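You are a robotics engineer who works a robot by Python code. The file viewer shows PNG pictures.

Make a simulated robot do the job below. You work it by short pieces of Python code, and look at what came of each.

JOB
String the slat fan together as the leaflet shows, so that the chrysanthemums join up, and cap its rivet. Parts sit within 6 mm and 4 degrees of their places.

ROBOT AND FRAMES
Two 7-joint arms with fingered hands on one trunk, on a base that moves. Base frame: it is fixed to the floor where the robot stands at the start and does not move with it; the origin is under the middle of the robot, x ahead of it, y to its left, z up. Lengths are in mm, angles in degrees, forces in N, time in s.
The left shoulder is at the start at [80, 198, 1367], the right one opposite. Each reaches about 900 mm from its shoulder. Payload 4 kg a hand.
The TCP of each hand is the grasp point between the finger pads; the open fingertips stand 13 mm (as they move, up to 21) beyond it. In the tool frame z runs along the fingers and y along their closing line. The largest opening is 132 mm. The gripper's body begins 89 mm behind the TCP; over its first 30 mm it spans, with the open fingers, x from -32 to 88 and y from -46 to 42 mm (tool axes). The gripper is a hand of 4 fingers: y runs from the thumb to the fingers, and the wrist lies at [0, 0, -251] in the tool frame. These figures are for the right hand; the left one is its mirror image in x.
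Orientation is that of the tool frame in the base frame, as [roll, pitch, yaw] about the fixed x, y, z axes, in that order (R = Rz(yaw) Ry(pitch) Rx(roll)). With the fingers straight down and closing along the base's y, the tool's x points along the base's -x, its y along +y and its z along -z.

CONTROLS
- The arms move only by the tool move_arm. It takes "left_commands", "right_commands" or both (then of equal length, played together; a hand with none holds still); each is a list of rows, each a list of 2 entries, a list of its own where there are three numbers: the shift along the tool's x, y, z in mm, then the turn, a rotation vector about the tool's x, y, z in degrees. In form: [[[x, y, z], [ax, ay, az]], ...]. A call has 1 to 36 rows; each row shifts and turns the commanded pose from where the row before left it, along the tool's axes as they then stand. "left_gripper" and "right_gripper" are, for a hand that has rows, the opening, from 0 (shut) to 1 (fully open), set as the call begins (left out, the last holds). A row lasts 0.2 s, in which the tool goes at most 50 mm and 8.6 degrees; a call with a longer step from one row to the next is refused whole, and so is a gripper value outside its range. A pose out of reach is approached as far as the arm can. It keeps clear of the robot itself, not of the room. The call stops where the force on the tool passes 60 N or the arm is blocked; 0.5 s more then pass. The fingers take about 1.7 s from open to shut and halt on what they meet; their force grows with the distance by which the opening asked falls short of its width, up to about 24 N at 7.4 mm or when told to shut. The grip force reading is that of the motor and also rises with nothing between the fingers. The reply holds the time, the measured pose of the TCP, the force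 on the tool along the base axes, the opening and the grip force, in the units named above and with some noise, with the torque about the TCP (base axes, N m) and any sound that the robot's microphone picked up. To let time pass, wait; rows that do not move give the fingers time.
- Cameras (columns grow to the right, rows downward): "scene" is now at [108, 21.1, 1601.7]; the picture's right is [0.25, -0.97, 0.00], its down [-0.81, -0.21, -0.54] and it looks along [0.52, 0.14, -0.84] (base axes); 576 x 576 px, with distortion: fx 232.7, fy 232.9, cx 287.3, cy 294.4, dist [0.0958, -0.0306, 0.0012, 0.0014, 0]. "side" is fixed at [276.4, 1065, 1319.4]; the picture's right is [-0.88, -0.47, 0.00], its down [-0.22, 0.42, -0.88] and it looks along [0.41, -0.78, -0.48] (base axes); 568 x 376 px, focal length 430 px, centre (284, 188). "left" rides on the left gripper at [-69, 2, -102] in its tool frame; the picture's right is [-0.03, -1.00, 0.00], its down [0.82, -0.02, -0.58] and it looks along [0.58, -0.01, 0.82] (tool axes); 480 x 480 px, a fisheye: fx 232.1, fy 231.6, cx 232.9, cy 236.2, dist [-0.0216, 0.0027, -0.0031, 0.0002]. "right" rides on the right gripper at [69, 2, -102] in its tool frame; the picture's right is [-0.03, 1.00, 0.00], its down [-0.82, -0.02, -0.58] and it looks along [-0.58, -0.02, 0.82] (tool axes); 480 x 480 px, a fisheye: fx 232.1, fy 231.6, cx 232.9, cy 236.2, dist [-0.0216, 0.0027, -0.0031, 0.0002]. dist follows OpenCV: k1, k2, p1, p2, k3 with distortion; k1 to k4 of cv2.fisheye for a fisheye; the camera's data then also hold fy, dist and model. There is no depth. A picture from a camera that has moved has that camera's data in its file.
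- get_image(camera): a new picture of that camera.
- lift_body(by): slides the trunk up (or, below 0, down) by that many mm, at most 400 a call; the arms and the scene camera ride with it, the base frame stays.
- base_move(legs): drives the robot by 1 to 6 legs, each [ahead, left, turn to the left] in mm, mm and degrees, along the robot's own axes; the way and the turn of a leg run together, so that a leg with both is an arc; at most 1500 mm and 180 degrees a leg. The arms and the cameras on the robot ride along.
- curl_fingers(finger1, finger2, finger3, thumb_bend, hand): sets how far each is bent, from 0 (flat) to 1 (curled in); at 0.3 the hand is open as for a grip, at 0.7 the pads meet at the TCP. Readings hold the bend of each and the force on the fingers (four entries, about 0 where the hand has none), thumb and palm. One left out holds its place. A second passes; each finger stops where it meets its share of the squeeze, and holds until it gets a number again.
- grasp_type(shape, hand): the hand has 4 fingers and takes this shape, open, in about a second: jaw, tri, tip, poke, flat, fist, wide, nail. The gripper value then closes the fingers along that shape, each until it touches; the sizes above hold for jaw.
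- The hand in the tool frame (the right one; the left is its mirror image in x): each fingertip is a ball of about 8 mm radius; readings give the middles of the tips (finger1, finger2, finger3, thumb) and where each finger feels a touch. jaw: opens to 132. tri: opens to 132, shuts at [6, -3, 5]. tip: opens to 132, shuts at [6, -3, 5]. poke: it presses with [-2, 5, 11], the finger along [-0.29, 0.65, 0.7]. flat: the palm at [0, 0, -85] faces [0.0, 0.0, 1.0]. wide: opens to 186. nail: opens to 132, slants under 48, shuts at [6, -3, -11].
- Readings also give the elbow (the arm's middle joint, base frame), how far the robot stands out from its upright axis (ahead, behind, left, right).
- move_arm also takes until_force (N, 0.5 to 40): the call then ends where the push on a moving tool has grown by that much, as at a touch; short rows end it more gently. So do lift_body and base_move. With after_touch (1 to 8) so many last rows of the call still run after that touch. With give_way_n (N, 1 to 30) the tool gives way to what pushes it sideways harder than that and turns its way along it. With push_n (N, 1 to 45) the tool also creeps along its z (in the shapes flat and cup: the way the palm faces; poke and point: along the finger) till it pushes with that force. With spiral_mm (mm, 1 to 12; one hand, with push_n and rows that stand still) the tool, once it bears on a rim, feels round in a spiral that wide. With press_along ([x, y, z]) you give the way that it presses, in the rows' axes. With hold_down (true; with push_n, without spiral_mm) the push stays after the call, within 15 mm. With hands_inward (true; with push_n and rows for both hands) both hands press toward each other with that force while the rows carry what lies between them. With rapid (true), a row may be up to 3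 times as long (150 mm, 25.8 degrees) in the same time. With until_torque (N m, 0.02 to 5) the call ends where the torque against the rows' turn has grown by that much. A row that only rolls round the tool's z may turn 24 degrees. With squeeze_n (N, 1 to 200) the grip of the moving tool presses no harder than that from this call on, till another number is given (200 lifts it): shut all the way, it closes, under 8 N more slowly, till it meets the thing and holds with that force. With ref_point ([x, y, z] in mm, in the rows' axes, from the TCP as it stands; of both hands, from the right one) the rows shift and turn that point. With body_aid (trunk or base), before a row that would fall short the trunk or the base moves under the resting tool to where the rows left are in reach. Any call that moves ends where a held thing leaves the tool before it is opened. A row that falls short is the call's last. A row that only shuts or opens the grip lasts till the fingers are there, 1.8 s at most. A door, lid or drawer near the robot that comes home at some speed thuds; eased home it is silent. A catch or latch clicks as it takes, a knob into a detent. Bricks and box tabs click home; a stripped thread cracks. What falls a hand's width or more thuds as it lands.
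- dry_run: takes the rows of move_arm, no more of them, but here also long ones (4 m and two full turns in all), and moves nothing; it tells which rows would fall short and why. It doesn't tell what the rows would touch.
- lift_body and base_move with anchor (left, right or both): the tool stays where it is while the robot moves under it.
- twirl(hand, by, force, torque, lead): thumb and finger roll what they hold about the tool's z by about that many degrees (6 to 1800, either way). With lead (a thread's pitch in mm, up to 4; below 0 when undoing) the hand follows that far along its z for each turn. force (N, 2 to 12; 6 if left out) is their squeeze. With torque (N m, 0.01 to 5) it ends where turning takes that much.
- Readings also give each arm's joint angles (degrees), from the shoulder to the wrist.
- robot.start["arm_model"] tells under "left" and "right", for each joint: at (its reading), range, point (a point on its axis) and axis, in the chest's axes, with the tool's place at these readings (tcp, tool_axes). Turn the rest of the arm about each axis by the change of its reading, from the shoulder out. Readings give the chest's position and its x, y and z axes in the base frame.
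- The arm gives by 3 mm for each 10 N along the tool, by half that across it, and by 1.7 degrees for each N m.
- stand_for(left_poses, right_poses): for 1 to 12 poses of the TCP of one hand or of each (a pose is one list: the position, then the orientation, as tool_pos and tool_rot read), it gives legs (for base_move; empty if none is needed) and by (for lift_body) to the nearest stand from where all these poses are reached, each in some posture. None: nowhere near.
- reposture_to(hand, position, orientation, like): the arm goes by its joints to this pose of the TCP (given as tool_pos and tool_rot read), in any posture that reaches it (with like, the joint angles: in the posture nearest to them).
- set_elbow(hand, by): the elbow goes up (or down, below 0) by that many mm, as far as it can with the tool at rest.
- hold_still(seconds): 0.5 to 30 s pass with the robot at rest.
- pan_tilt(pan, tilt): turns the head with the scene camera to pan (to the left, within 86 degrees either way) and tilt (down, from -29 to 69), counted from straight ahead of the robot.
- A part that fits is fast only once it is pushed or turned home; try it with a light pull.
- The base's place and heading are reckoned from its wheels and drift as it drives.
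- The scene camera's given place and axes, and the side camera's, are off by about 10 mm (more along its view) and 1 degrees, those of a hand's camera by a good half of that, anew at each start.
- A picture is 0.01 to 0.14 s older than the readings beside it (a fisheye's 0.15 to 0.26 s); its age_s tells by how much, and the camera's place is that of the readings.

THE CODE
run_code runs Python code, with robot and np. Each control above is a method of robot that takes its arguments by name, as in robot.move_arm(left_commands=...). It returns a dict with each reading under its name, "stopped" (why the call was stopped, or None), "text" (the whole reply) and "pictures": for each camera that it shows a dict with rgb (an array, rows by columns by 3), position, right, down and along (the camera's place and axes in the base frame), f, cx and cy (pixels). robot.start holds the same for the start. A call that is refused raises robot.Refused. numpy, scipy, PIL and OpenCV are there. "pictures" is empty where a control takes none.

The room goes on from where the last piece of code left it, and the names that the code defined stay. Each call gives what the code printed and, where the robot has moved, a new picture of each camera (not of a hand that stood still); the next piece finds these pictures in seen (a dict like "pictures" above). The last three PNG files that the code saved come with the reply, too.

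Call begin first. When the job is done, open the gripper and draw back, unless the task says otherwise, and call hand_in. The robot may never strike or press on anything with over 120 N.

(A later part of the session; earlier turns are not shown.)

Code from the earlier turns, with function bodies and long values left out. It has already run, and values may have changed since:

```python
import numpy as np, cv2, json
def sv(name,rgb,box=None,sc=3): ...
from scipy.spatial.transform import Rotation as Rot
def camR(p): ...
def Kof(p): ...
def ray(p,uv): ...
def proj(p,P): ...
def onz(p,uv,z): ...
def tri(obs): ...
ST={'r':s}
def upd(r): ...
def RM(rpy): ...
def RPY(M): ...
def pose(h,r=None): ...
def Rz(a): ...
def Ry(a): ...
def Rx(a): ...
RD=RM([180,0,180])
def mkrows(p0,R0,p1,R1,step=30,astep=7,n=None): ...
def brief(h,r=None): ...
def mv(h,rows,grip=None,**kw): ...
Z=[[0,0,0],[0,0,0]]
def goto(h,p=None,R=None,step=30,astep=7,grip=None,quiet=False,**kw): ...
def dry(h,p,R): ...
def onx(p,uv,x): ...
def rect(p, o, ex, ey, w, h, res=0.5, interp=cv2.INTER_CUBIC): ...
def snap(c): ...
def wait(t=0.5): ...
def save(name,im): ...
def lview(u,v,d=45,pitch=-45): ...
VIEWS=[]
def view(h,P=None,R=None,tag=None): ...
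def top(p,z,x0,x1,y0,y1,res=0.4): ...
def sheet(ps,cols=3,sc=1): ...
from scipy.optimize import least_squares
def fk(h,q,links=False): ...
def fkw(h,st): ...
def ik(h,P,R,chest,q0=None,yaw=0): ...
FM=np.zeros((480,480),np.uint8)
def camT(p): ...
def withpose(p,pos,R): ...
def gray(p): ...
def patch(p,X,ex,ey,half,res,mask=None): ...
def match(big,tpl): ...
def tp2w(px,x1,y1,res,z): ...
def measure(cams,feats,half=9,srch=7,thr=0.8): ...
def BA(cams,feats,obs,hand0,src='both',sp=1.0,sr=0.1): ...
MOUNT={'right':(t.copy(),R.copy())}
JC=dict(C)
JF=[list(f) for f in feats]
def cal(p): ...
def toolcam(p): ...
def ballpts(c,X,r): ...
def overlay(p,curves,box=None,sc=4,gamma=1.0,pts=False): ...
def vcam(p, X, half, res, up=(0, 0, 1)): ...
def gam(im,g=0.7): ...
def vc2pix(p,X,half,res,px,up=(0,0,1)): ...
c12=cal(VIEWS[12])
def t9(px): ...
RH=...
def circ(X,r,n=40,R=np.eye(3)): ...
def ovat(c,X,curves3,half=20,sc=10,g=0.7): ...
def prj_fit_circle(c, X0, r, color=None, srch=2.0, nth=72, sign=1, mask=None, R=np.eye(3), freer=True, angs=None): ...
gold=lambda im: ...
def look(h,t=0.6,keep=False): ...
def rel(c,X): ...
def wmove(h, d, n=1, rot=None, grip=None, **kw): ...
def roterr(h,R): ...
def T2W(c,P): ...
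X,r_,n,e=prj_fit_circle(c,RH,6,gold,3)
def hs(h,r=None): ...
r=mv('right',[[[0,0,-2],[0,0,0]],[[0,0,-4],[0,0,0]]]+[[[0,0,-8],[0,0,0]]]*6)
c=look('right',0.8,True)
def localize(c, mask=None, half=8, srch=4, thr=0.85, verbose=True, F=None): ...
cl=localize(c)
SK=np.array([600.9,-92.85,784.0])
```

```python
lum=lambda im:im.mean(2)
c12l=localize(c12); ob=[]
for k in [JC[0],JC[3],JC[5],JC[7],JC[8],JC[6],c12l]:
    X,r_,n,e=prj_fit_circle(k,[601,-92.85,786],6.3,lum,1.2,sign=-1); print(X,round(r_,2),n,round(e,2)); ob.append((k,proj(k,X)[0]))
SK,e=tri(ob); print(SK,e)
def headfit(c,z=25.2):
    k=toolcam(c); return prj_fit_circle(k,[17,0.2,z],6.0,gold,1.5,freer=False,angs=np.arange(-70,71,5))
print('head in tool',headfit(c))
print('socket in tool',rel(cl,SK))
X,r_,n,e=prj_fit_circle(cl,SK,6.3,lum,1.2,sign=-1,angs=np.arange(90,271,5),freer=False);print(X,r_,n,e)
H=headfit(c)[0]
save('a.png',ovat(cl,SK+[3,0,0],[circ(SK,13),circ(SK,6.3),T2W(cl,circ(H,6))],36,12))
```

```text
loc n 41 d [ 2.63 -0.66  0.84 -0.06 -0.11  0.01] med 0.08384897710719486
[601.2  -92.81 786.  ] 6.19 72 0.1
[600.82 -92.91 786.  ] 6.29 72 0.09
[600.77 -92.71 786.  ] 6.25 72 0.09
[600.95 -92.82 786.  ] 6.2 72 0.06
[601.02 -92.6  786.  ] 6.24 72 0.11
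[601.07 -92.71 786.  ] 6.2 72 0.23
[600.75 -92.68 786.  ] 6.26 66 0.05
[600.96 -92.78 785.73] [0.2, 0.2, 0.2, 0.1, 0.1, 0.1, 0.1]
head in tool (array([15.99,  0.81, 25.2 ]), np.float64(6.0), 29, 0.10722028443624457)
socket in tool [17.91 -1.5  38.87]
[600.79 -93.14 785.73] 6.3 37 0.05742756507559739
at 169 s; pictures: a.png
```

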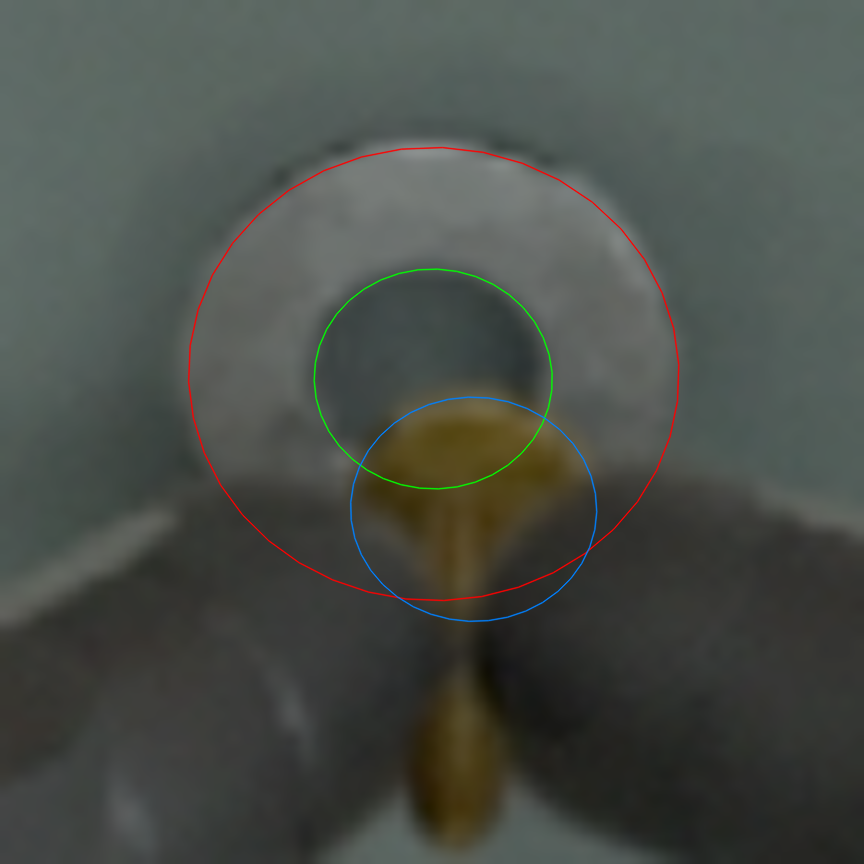

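```python
def tmove(h,d,n=1,rot=(0,0,0),grip=None,extra=0,**kw):
    return mv(h,[[(np.array(d,float)/n).tolist(),(np.array(rot,float)/n).tolist()]]*n+[Z]*extra,grip,**kw)
def sockcheck():
    c=look('right',0.7); cl=localize(c); hs('right')
    H=headfit(c)[0]
    X,r_,n,e=prj_fit_circle(cl,SK,13,lum,1.2,sign=1,angs=np.arange(95,266,5),freer=False)
    print('head',H,'sock(loc)',rel(cl,SK),'sock(outer fit)',rel(cl,X),e)
    save('a.png',np.hstack([ovat(cl,SK+[1,0,0],[],30,11),ovat(cl,SK+[1,0,0],[circ(SK,13),circ(SK,6.3),T2W(cl,circ(H,6))],30,11)])); return cl
tmove('right',[2.1,-2.6,0],1); tmove('right',[0,0,8.5],3); cl=sockcheck()
```

```text
loc n 9 d [ 1.26  0.11 -0.36 -0.02 -0.02  0.03] med 0.07460687025826473
right pos [616.4, -93.4, 815.9] rot [179.9, 0.1, -179.9] F [0.06, -0.01, 0.23] open 0.0 ff [2.4, 0.0, 0.1, 0.1, 2.3, 0.0] stop None
    right_touch: [[17.0, 2.6, 5.2], -, -, [17.0, -0.5, 5.1]]
head [15.97  0.89 25.2 ] sock(loc) [16.77  0.51 29.78] sock(outer fit) [16.34  0.39 29.78] 0.0955889280854059
at 171 s; pictures: scene, right, side, a.png
```

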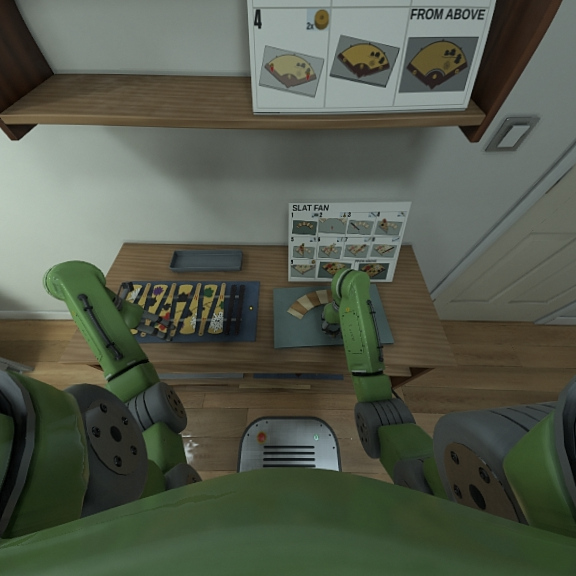

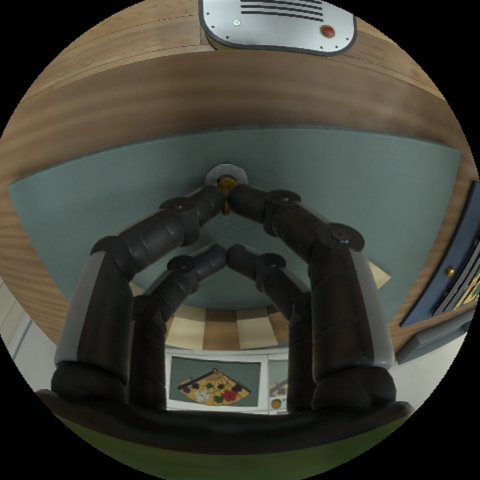

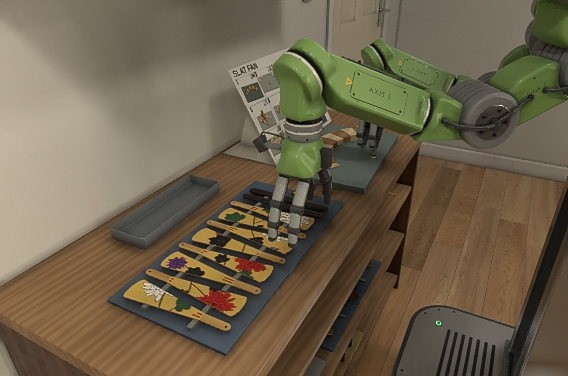

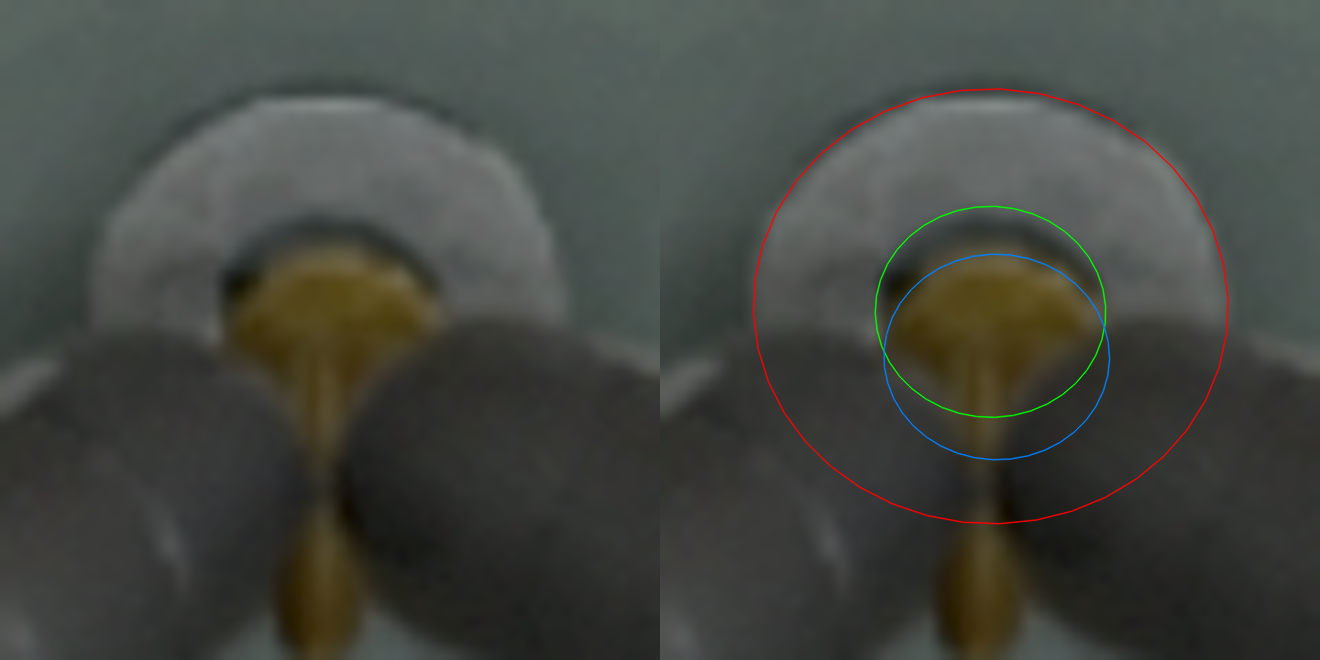

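```python
ims=[]
tmove('right',[0,-0.4,1.0],1)
for i in range(7):
    c=look('right',0.8); cl=localize(c,verbose=False); F=c['st']['right_mean force']
    H=headfit(c)[0]; print(i,'F',F,'ff',c['st']['right_finger forces'],'head',H,'sock',rel(cl,SK),'z',c['tp'][2])
    ims.append(ovat(cl,SK+[2,0,0],[],30,6))
    if F[2]>0.8: break
    tmove('right',[0,0,1.0],1)
save('a.png',sheet(ims,4))
```

```text
0 F [0.19, 0.25, 0.32] ff [2.3, 0.0, 0.0, 0.0, 2.3, 0.0] head [15.98  0.87 25.2 ] sock [16.25  0.74 28.57] z 815.6
1 F [0.34, 0.4, 0.02] ff [2.3, 0.0, 0.1, 0.0, 2.3, 0.0] head [16.02  0.95 25.2 ] sock [16.28  0.76 28.59] z 815.6
2 F [0.25, 0.29, 0.18] ff [2.3, 0.0, 0.0, 0.0, 2.3, 0.1] head [15.98  0.79 25.2 ] sock [16.48  0.36 26.84] z 813.3
3 F [-0.04, 0.37, -0.32] ff [2.2, 0.1, 0.1, 0.1, 2.3, 0.1] head [16.12  0.8  25.2 ] sock [16.55  1.36 26.01] z 812.1
4 F [0.06, -0.26, -0.16] ff [2.3, 0.0, 0.0, 0.0, 2.4, 0.0] head [15.86  0.83 25.2 ] sock [16.35  0.74 24.65] z 810.1
5 F [-0.19, -0.1, -0.02] ff [2.3, 0.0, 0.0, 0.0, 2.2, 0.1] head [15.84  0.78 25.2 ] sock [17.16  0.11 23.66] z 809.2
6 F [0.05, 0.09, -0.17] ff [2.3, 0.1, 0.0, 0.0, 2.5, 0.0] head [15.58  0.79 25.2 ] sock [16.94  0.66 23.2 ] z 808.7
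at 180 s; pictures: scene, right, side, a.png
```

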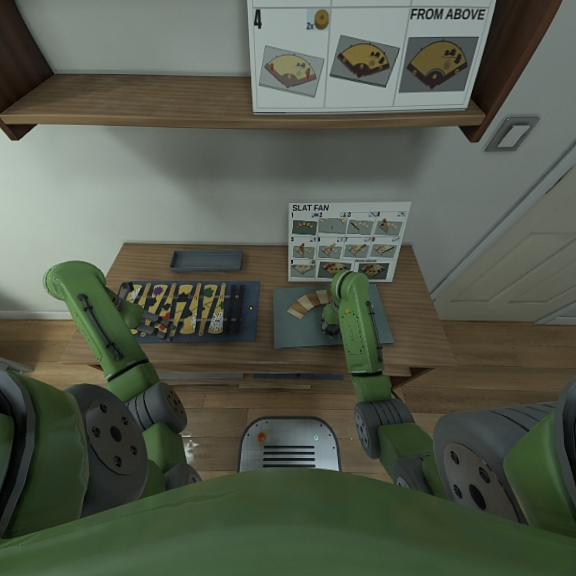

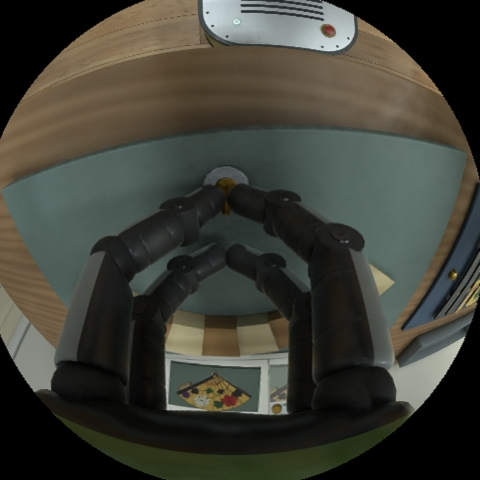

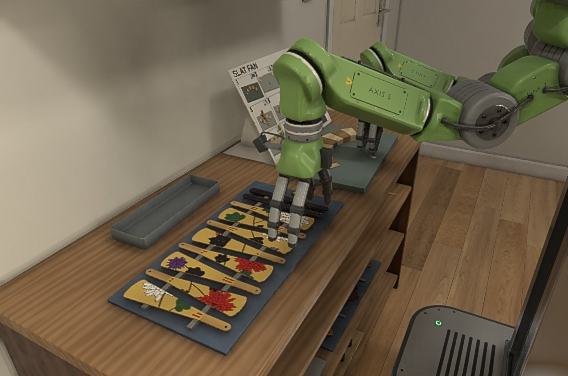

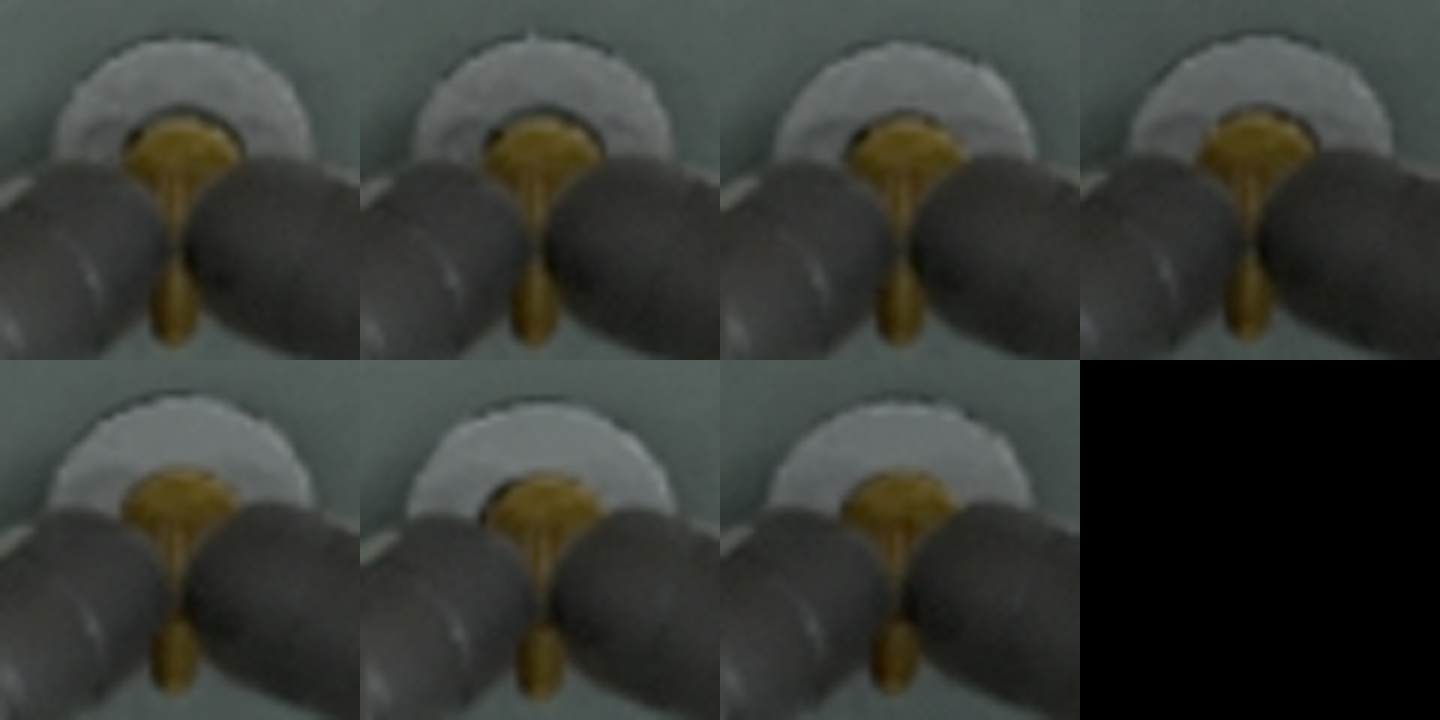

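```python
ims=[]
for i in range(4):
    tmove('right',[0,0,1.0],1)
    c=look('right',1.0); cl=localize(c,verbose=False); F=c['st']['right_mean force']
    H=headfit(c)[0]; print(i,'F',F,'ff',c['st']['right_finger forces'],'head',H,'sock',rel(cl,SK),'z',c['tp'][2]); hs('right')
    ims.append(overlay(c,[],(195,160,255,220),6,0.7))
    if F[2]>0.8: break
save('a.png',sheet(ims,4))
```

```text
0 F [-0.14, -0.22, 0.21] ff [2.4, 0.0, 0.1, 0.0, 2.4, 0.1] head [15.26  0.28 25.2 ] sock [17.31  0.1  20.66] z 806.3
right pos [617.7, -92.4, 806.3] rot [179.9, 0.1, -179.9] F [-0.14, -0.22, 0.21] open 0.0 ff [2.4, 0.0, 0.1, 0.0, 2.4, 0.1] stop None
    right_touch: [[16.9, 4.0, 5.0], -, -, [17.4, -1.5, 4.8]]
1 F [0.28, -0.19, 1.11] ff [2.3, 0.0, 0.0, 0.0, 2.7, 0.0] head [15.06  0.16 25.2 ] sock [16.99  0.19 20.14] z 805.9
right pos [617.5, -92.4, 805.9] rot [179.9, 0.1, -179.9] F [0.28, -0.19, 1.11] open 0.0 ff [2.3, 0.0, 0.0, 0.0, 2.7, 0.0] stop None
    right_touch: [[16.9, 3.1, 5.3], -, -, [16.3, -0.5, 5.2]]
at 183 s; pictures: scene, side, a.png
```

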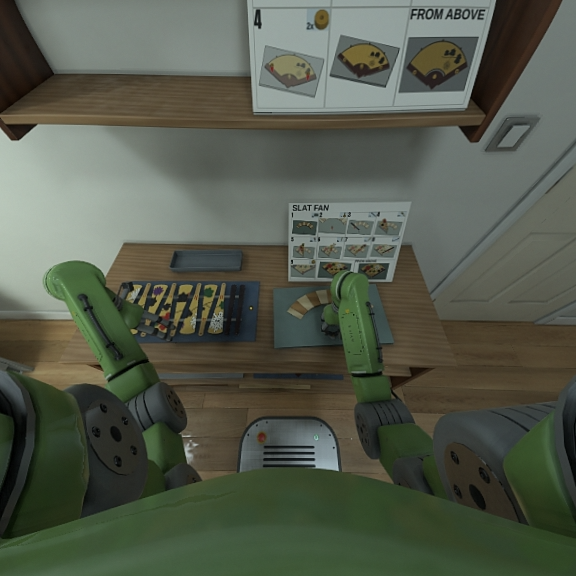

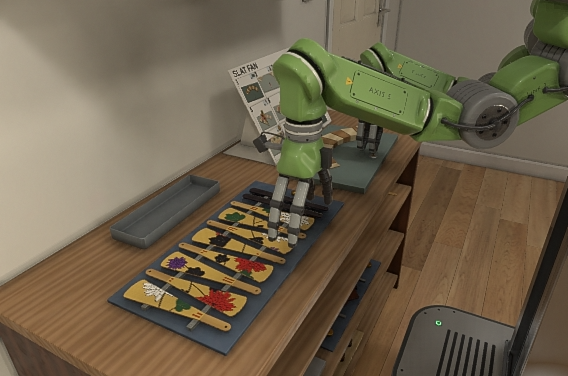

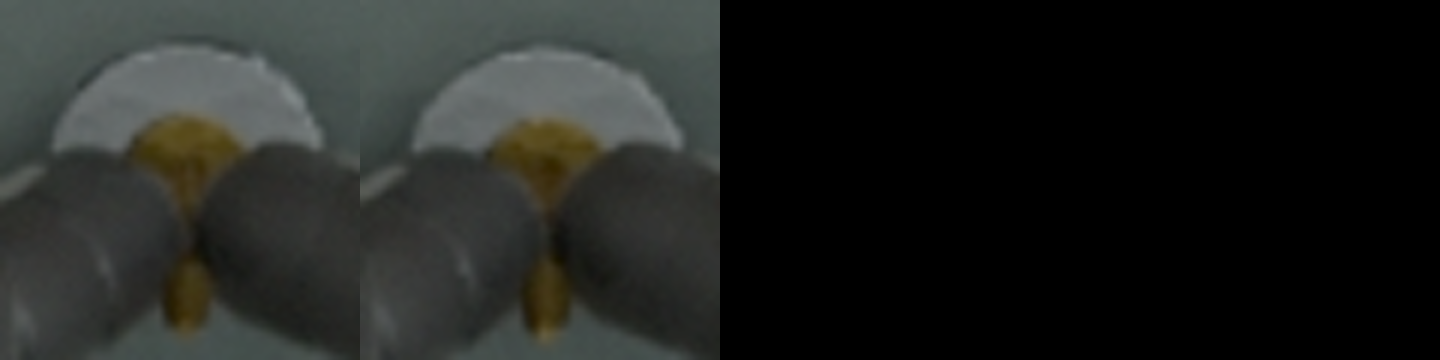

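```python
def yaw_of(h): 
    M=pose(h)[1]@RD.T; return np.degrees(np.arctan2(M[1,0],M[0,0]))
goto('left',[620,380,930],RD)
goto('left',[620,330,920],Rz(-100)@RD); print(ST['r']['left_joint angles'])
goto('left',[620,280,910],Rz(-200)@RD); print(ST['r']['left_joint angles'])
goto('left',[610,200,900],Rz(-270)@RD); print(ST['r']['left_joint angles'])
RL=Rx(-30)@Rz(90)@RD
print(dry('left',[601,10,835],RL)); hs('right')
```

```text
left t 184.7 pos [621.8, 380.0, 932.1] rot [180.0, 0.0, -179.9] F [0.8, -0.3, 0.1] open 132.1 gf 0.1 stopped None
left t 188.1 pos [619.5, 329.0, 918.3] rot [-179.7, -0.2, 79.8] F [-0.7, -0.3, -0.3] open 132.1 gf 0.1 stopped None
[11.2, -28.3, 78.4, 63.0, 60.9, -149.2, 39.7]
left t 191.7 pos [619.9, 280.3, 912.4] rot [179.7, -0.4, -19.7] F [-0.2, -0.7, 0.4] open 132.1 gf 0.0 stopped None
[4.0, -28.4, 74.0, 67.7, 61.1, -148.6, -53.0]
left t 194.4 pos [609.1, 201.4, 899.2] rot [179.8, 0.3, -90.3] F [-0.2, 0.8, -0.7] open 132.1 gf 0.0 stopped None
[-9.3, -28.6, 70.6, 70.6, 59.6, -147.8, -111.2]
every row is in reach
left fingertips at the last pose, as now bent (base frame): [[529.0, 23.0, 821.0], [529.0, -8.0, 839.0], [677.0, -7.0, 839.0], [677.0, 24.0, 821.0]]
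right pos [617.5, -93.8, 805.2] rot [179.9, 0.1, -179.9] F [-0.4, 0.1, -0.3] open 0.0 ff [2.1, 0.0, 0.0, 0.0, 2.1, 0.0] stop None
    right_touch: [[16.0, 2.8, 4.9], -, -, [16.1, -0.9, 4.8]]
at 194 s; pictures: scene, left, side
```

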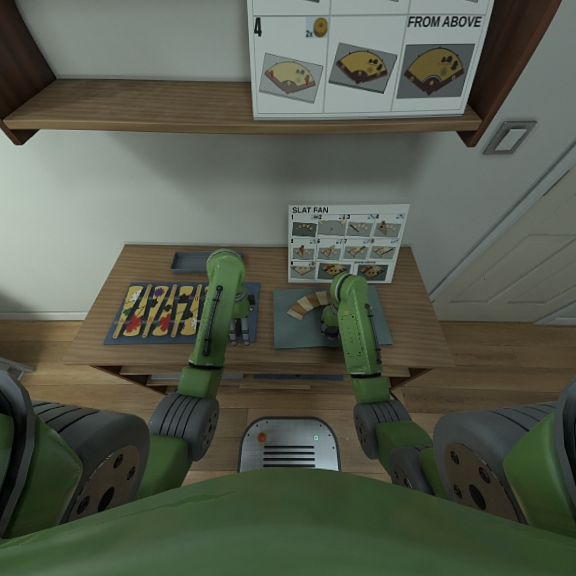

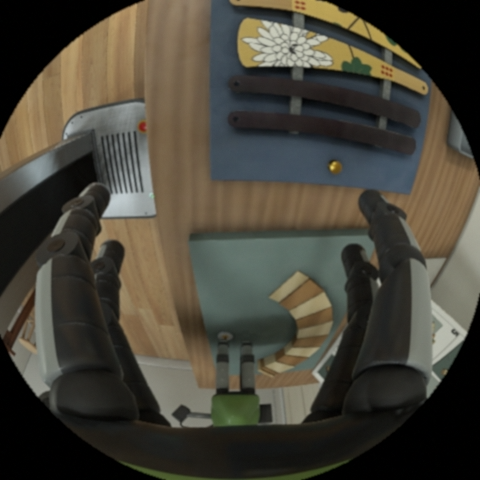

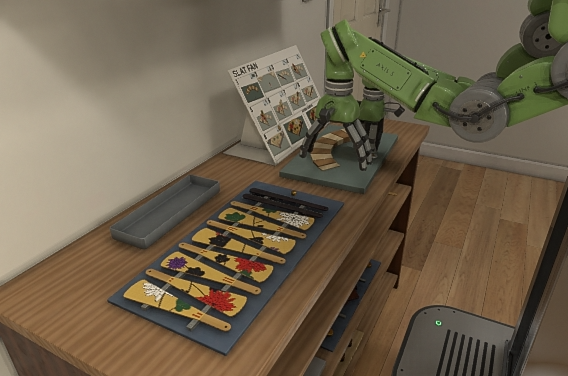

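```python
goto('left',[601,10,838],RL,step=8,astep=2)
pl=look('left',1.0,True); hs('right'); c=look('right',0.5)
save('a.png',np.hstack([gam(vcam(pl,[603,-93,792],30,0.1)),overlay(c,[],(195,160,255,220),10,0.7)]))
```

```text
left t 200.6 pos [600.9, 9.8, 837.7] rot [-179.7, -30.2, -89.7] F [0.1, -0.4, -0.1] open 132.1 gf 0.0 stopped None
right pos [617.4, -93.9, 805.2] rot [179.9, 0.1, -179.9] F [-0.17, -0.02, -0.13] open 0.0 ff [2.0, 0.1, 0.0, 0.1, 2.0, 0.0] stop None
    right_touch: [[16.0, 2.9, 4.7], -, -, [16.3, -1.0, 5.6]]
at 202 s; pictures: scene, left, side, a.png
```

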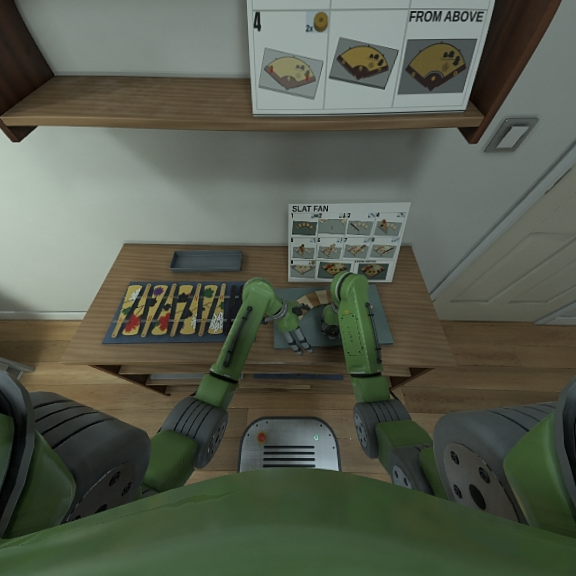

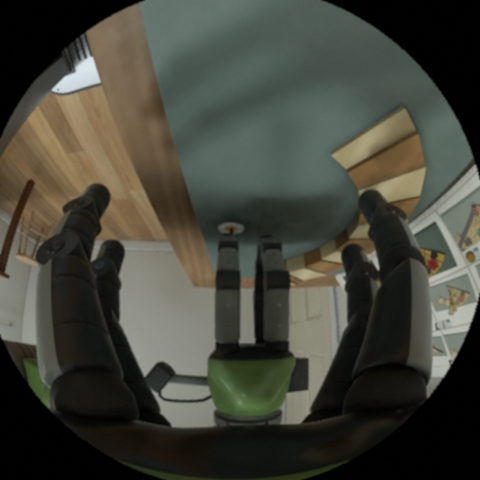

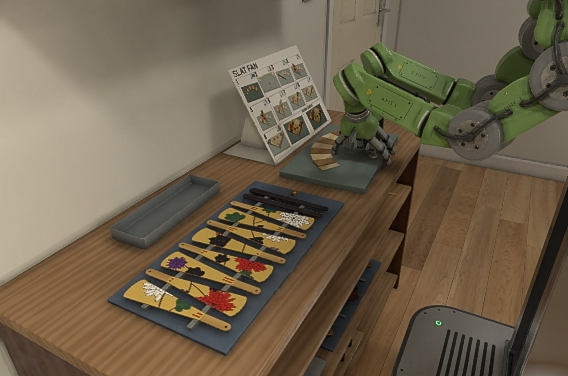

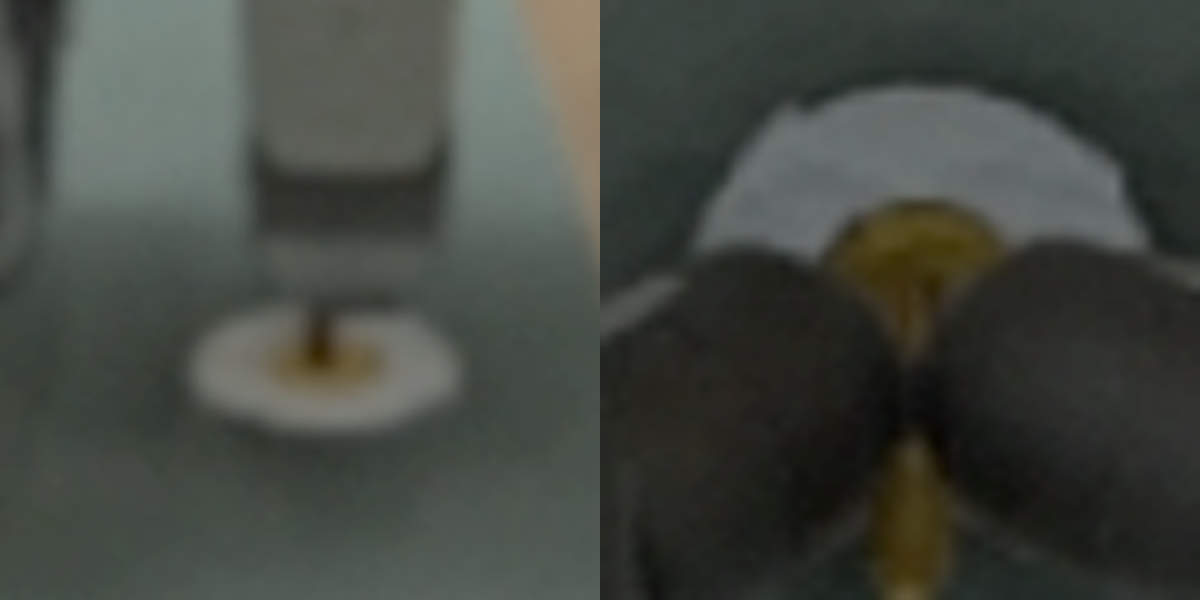

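```python
ims=[]
for dz in (1.5,1.5,-2,-1.5):
    r=tmove('right',[0,0,dz],2); print(dz,r['right_wrist_force']); c=look('right',0.6); hs('right')
    pl=snap('left'); ims.append(np.vstack([gam(vcam(pl,[603,-93,792],21,0.14)),overlay(c,[],(195,165,255,225),5,0.7)]))
save('a.png',np.hstack(ims))
```

```text
1.5 [-0.1, -0.7, 1.5]
right pos [616.0, -92.0, 804.3] rot [179.9, 0.0, -179.9] F [-0.13, -0.63, 0.78] open 0.0 ff [0.0, 0.0, 0.0, 0.0, 0.0, 0.0] stop None
Traceback (most recent call last):
  File "code35", line 5, in <module>
    pl=snap('left'); ims.append(np.vstack([gam(vcam(pl,[603,-93,792],21,0.14)),overlay(c,[],(195,165,255,225),5,0.7)]))
                                ~~~~~~~~~^^^^^^^^^^^^^^^^^^^^^^^^^^^^^^^^^^^^^^^^^^^^^^^^^^^^^^^^^^^^^^^^^^^^^^^^^^^^^
ValueError: all the input array dimensions except for the concatenation axis must match exactly, but along dimension 1, the array at index 0 has size 299 and the array at index 1 has size 300
at 204 s; pictures: scene, side
```

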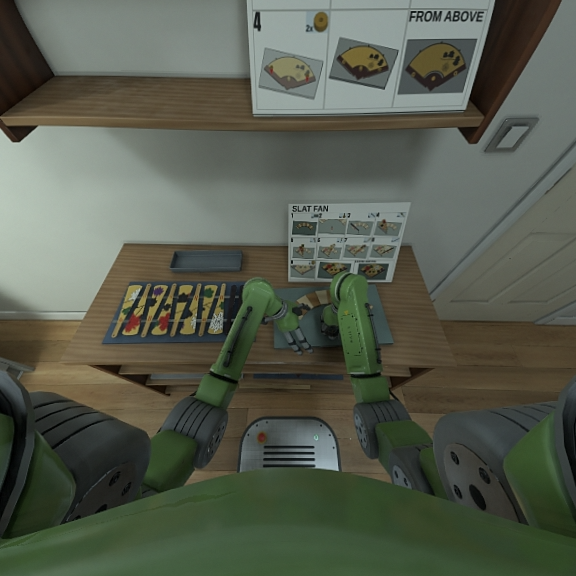

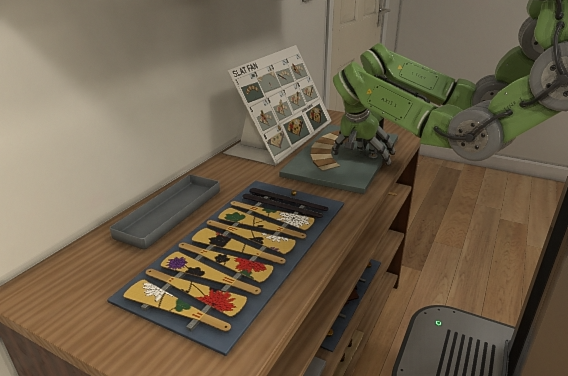

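```python
def hcat(ims):
    h=max(i.shape[0] for i in ims); return np.hstack([np.pad(i,((0,h-i.shape[0]),(0,0),(0,0))) for i in ims])
def vcat(ims):
    w=max(i.shape[1] for i in ims); return np.vstack([np.pad(i,((0,0),(0,w-i.shape[1]),(0,0))) for i in ims])
c=look('right',0.5); hs('right'); pl=snap('left'); print(c['st']['right_fingertips'])
save('a.png',hcat([gam(vcam(pl,[610,-93,797],40,0.12)),overlay(c,[],(185,160,275,270),6,0.7)]))
```

```text
right pos [616.1, -91.9, 804.5] rot [179.9, 0.1, -179.9] F [-0.05, 0.21, 0.44] open 0.0 ff [0.0, 0.0, 0.0, 0.1, 0.0, 0.1] stop None
[[17.9, 5.9, 2.9], [-18.3, 4.9, 5.3], [-18.4, -6.0, 4.0], [18.2, -4.9, 4.1]]
at 205 s; pictures: scene, side, a.png
```

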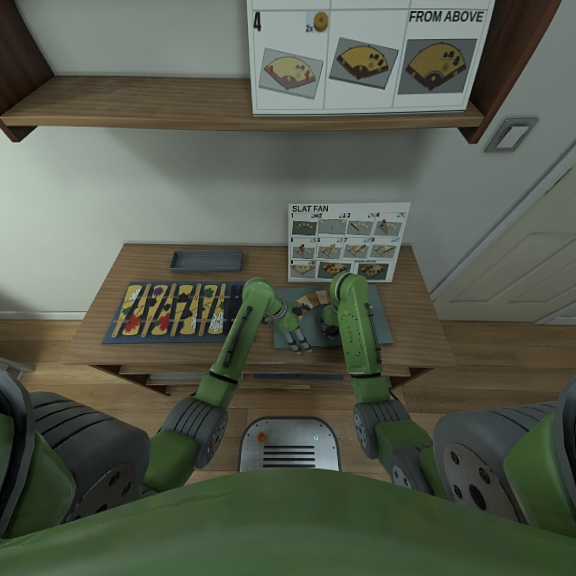

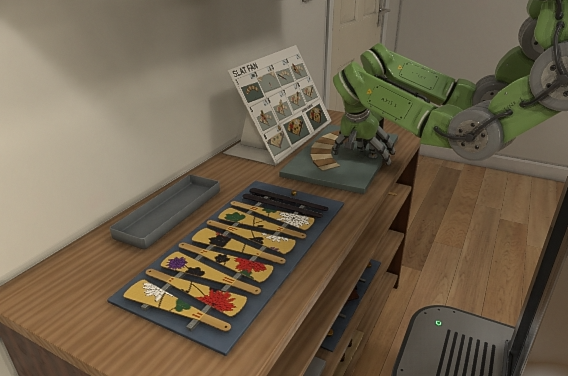

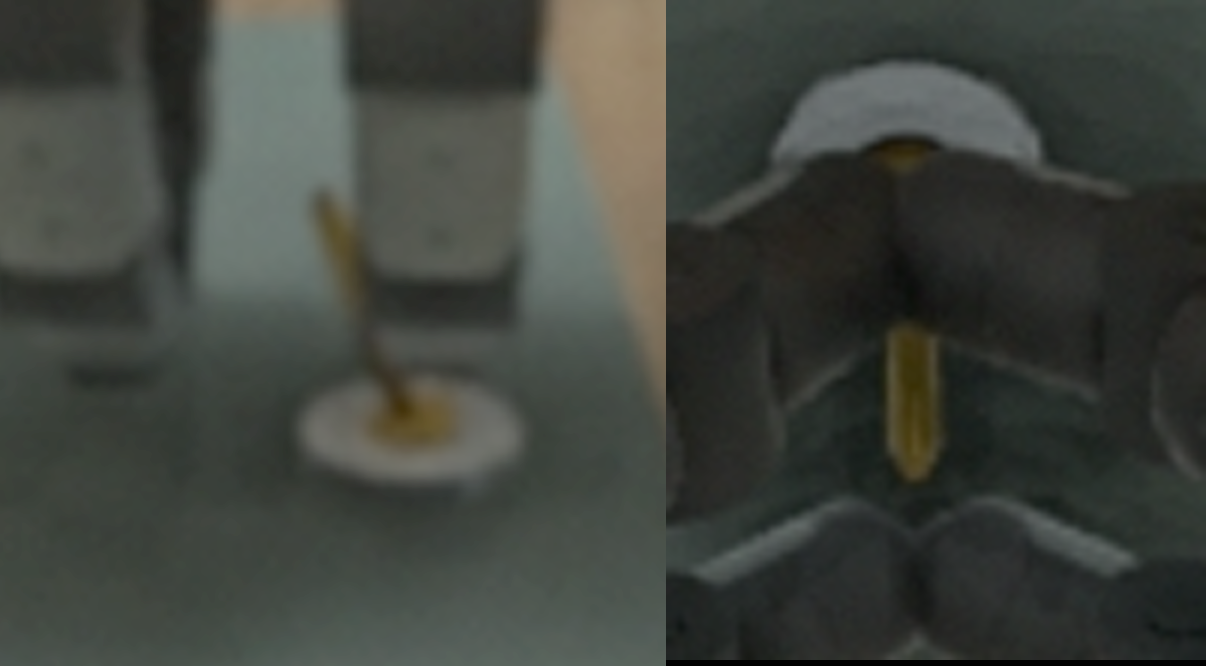

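```python
tmove('right',[9,0,0],9); c=look('right',0.8); hs('right'); pl=snap('left')
save('a.png',hcat([gam(vcam(pl,[605,-93,797],40,0.12)),overlay(c,[],(185,160,275,270),6,0.7)]))
```

```text
right pos [607.8, -94.6, 802.9] rot [179.9, 0.1, -179.9] F [0.24, 0.06, -0.29] open 0.0 ff [0.0, 0.1, 0.0, 0.0, 0.1, 0.0] stop None
at 208 s; pictures: scene, right, side, a.png
```

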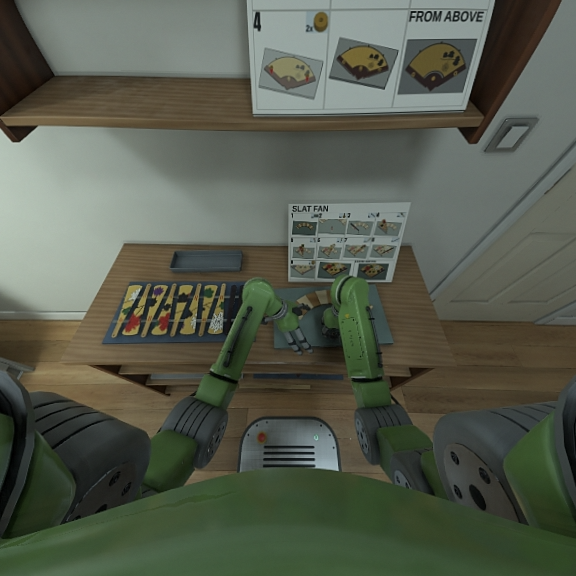

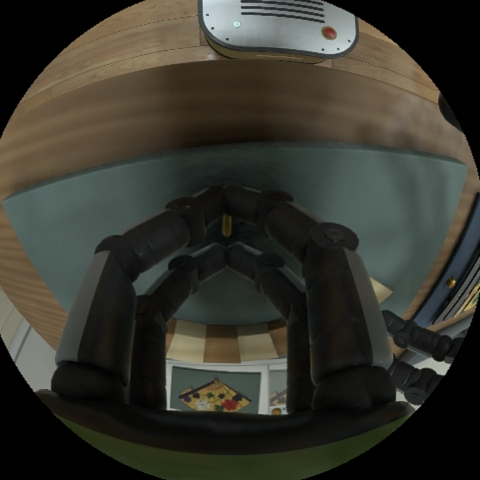

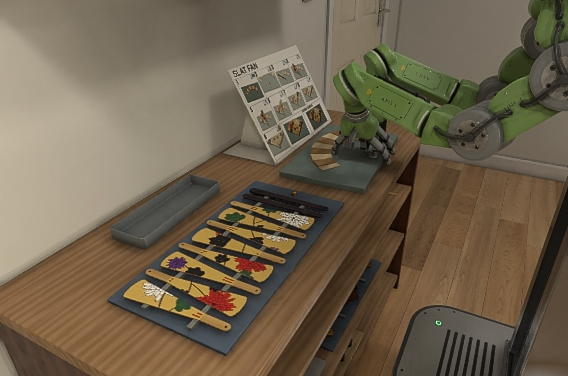

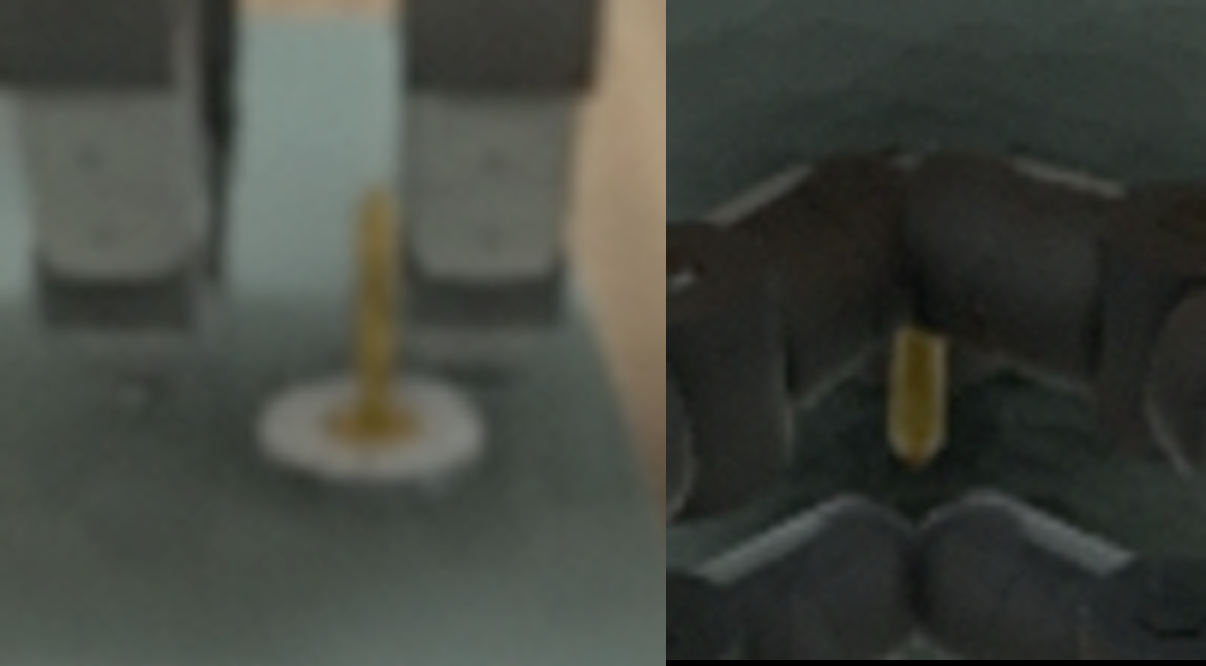

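```python
tmove('right',[3,0,0],3); mv('right',[Z]*4,0.3); tmove('right',[0,0,-45],6); hs('right')
goto('right',[670,-93,850],RD,step=15); c=look('right',0.8,True); cl=localize(c); pl=snap('left')
save('a.png',hcat([gam(vcam(pl,[603,-93,797],30,0.12)),ovat(cl,SK,[circ(SK,13),circ(SK,6.3),[SK+[0,0,33]]],30,10)]))
```

```text
right pos [604.8, -92.3, 849.2] rot [179.8, 0.2, -179.9] F [-0.5, 0.0, -0.5] open 38.8 ff [0.0, 0.0, 0.0, 0.0, 0.0, 0.0] stop None
right t 213.5 pos [670.7, -95.0, 849.7] rot [-179.6, -0.2, 179.4] F [-0.5, 0.1, -0.2] open 38.8 gf 0.2 stopped None
loc n 21 d [ 0.19  1.   -0.55 -0.   -0.03 -0.04] med 0.07119390467474318
at 214 s; pictures: scene, right, side, a.png
```

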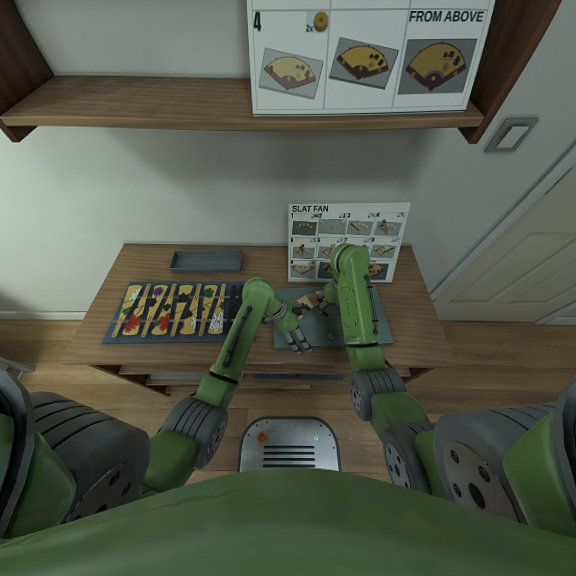

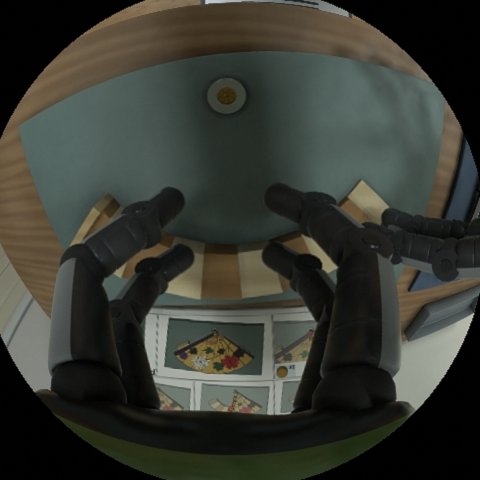

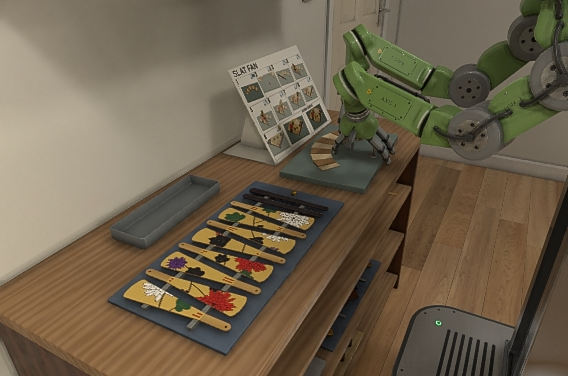

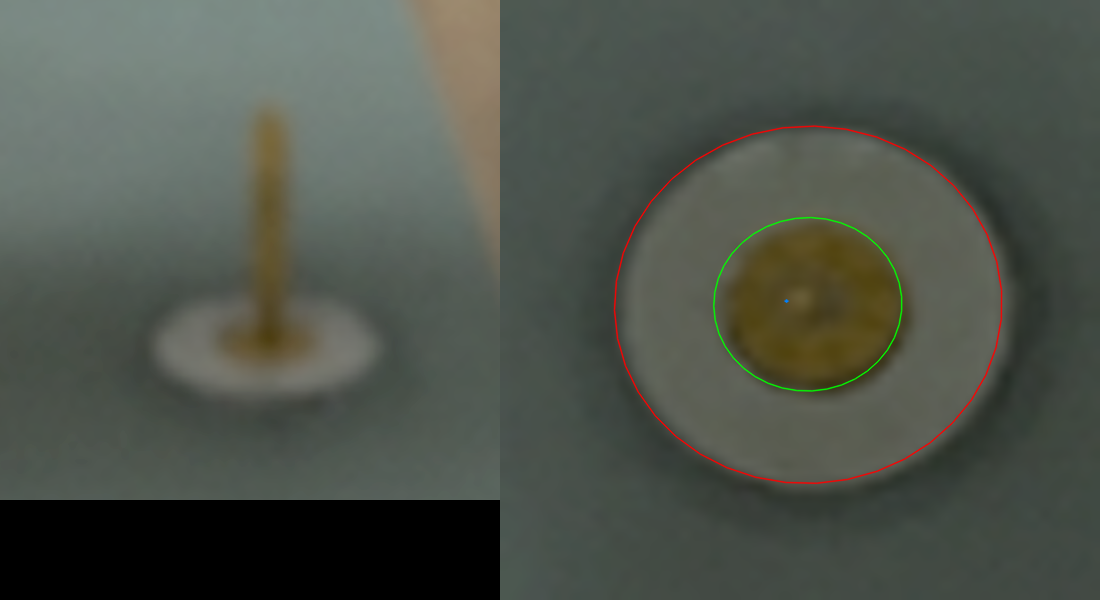

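```python
goto('right',[640,-200,900],RD,grip=1.0); goto('right',[560,-420,920],RD)
goto('left',[620,20,900],Rz(90)@RD)
i0=len(VIEWS)
for P,R in [([640,-40,875],Rz(100)@RD),([650,-60,875],Rz(140)@RD),([680,-90,870],Rz(180)@RD),([640,-130,875],Rz(225)@RD),([630,-40,880],Rz(265)@RD),([640,-90,915],Ry(15)@Rz(180)@RD),([680,-90,872],Ry(-22)@Rz(180)@RD),([660,0,875],Rz(180)@RD)]:
    view('left',P,R)
LI=list(range(i0,len(VIEWS)))
save('a.png',sheet([VIEWS[i] for i in LI],3))
```

```text
right t 215.7 pos [640.1, -199.0, 899.9] rot [179.8, 0.2, -179.9] F [-0.1, 0.2, -0.4] open 130.8 gf 0.1 stopped None
right t 217.9 pos [558.8, -420.7, 921.4] rot [179.8, 0.1, -179.8] F [-0.1, 0.3, -0.4] open 131.8 gf 0.0 stopped None
left t 219.5 pos [621.0, 20.8, 900.5] rot [179.7, 0.2, -90.3] F [0.1, 0.4, -0.4] open 132.1 gf 0.0 stopped None
view 20 [642.3 -41.8 873.4] [-179.9   -0.2  -80.1] [-37.9, 9.7, 39.8, 58.3, 52.1, -137.2, -80.2] cam in tool [ -69.14    4.85 -102.05]
view 21 [647.5 -59.  876.5] [179.7   0.  -39.8] [-38.9, 12.1, 43.8, 48.8, 48.7, -132.0, -42.6] cam in tool [ -69.38    3.02 -101.09]
view 22 [680.3 -89.5 869.7] [-179.9   -0.2   -0.2] [-39.6, 24.7, 37.6, 36.5, 42.1, -122.3, -8.4] cam in tool [ -71.03    4.07 -102.76]
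view 23 [ 641.3 -129.9  873.9] [-179.6   -0.1   44.9] [-45.4, 22.9, 45.6, 28.3, 40.7, -119.8, 41.0] cam in tool [ -70.95    0.96 -103.03]
view 24 [627.5 -41.8 882.3] [179.8   0.3  85. ] [-38.8, -1.5, 68.6, 34.6, 44.6, -126.1, 78.2] cam in tool [ -69.3     1.45 -101.43]
view 25 [640.5 -88.2 913.7] [-179.8   15.2    0.6] [-37.6, 30.1, 44.8, 23.3, 65.2, -142.1, 5.8] cam in tool [ -68.91    2.53 -101.7 ]
view 26 [679.5 -89.5 873.3] [179.9 -22.3  -0.2] [-46.8, 7.7, 39.8, 59.6, 20.2, -111.0, -10.1] cam in tool [ -69.58    2.74 -102.03]
view 27 [659.4  -0.3 875.1] [179.9   0.    0.1] [-32.6, 4.7, 50.5, 52.3, 51.8, -136.9, -5.8] cam in tool [ -69.51    3.36 -101.39]
at 242 s; pictures: scene, right, left, side, a.png
```

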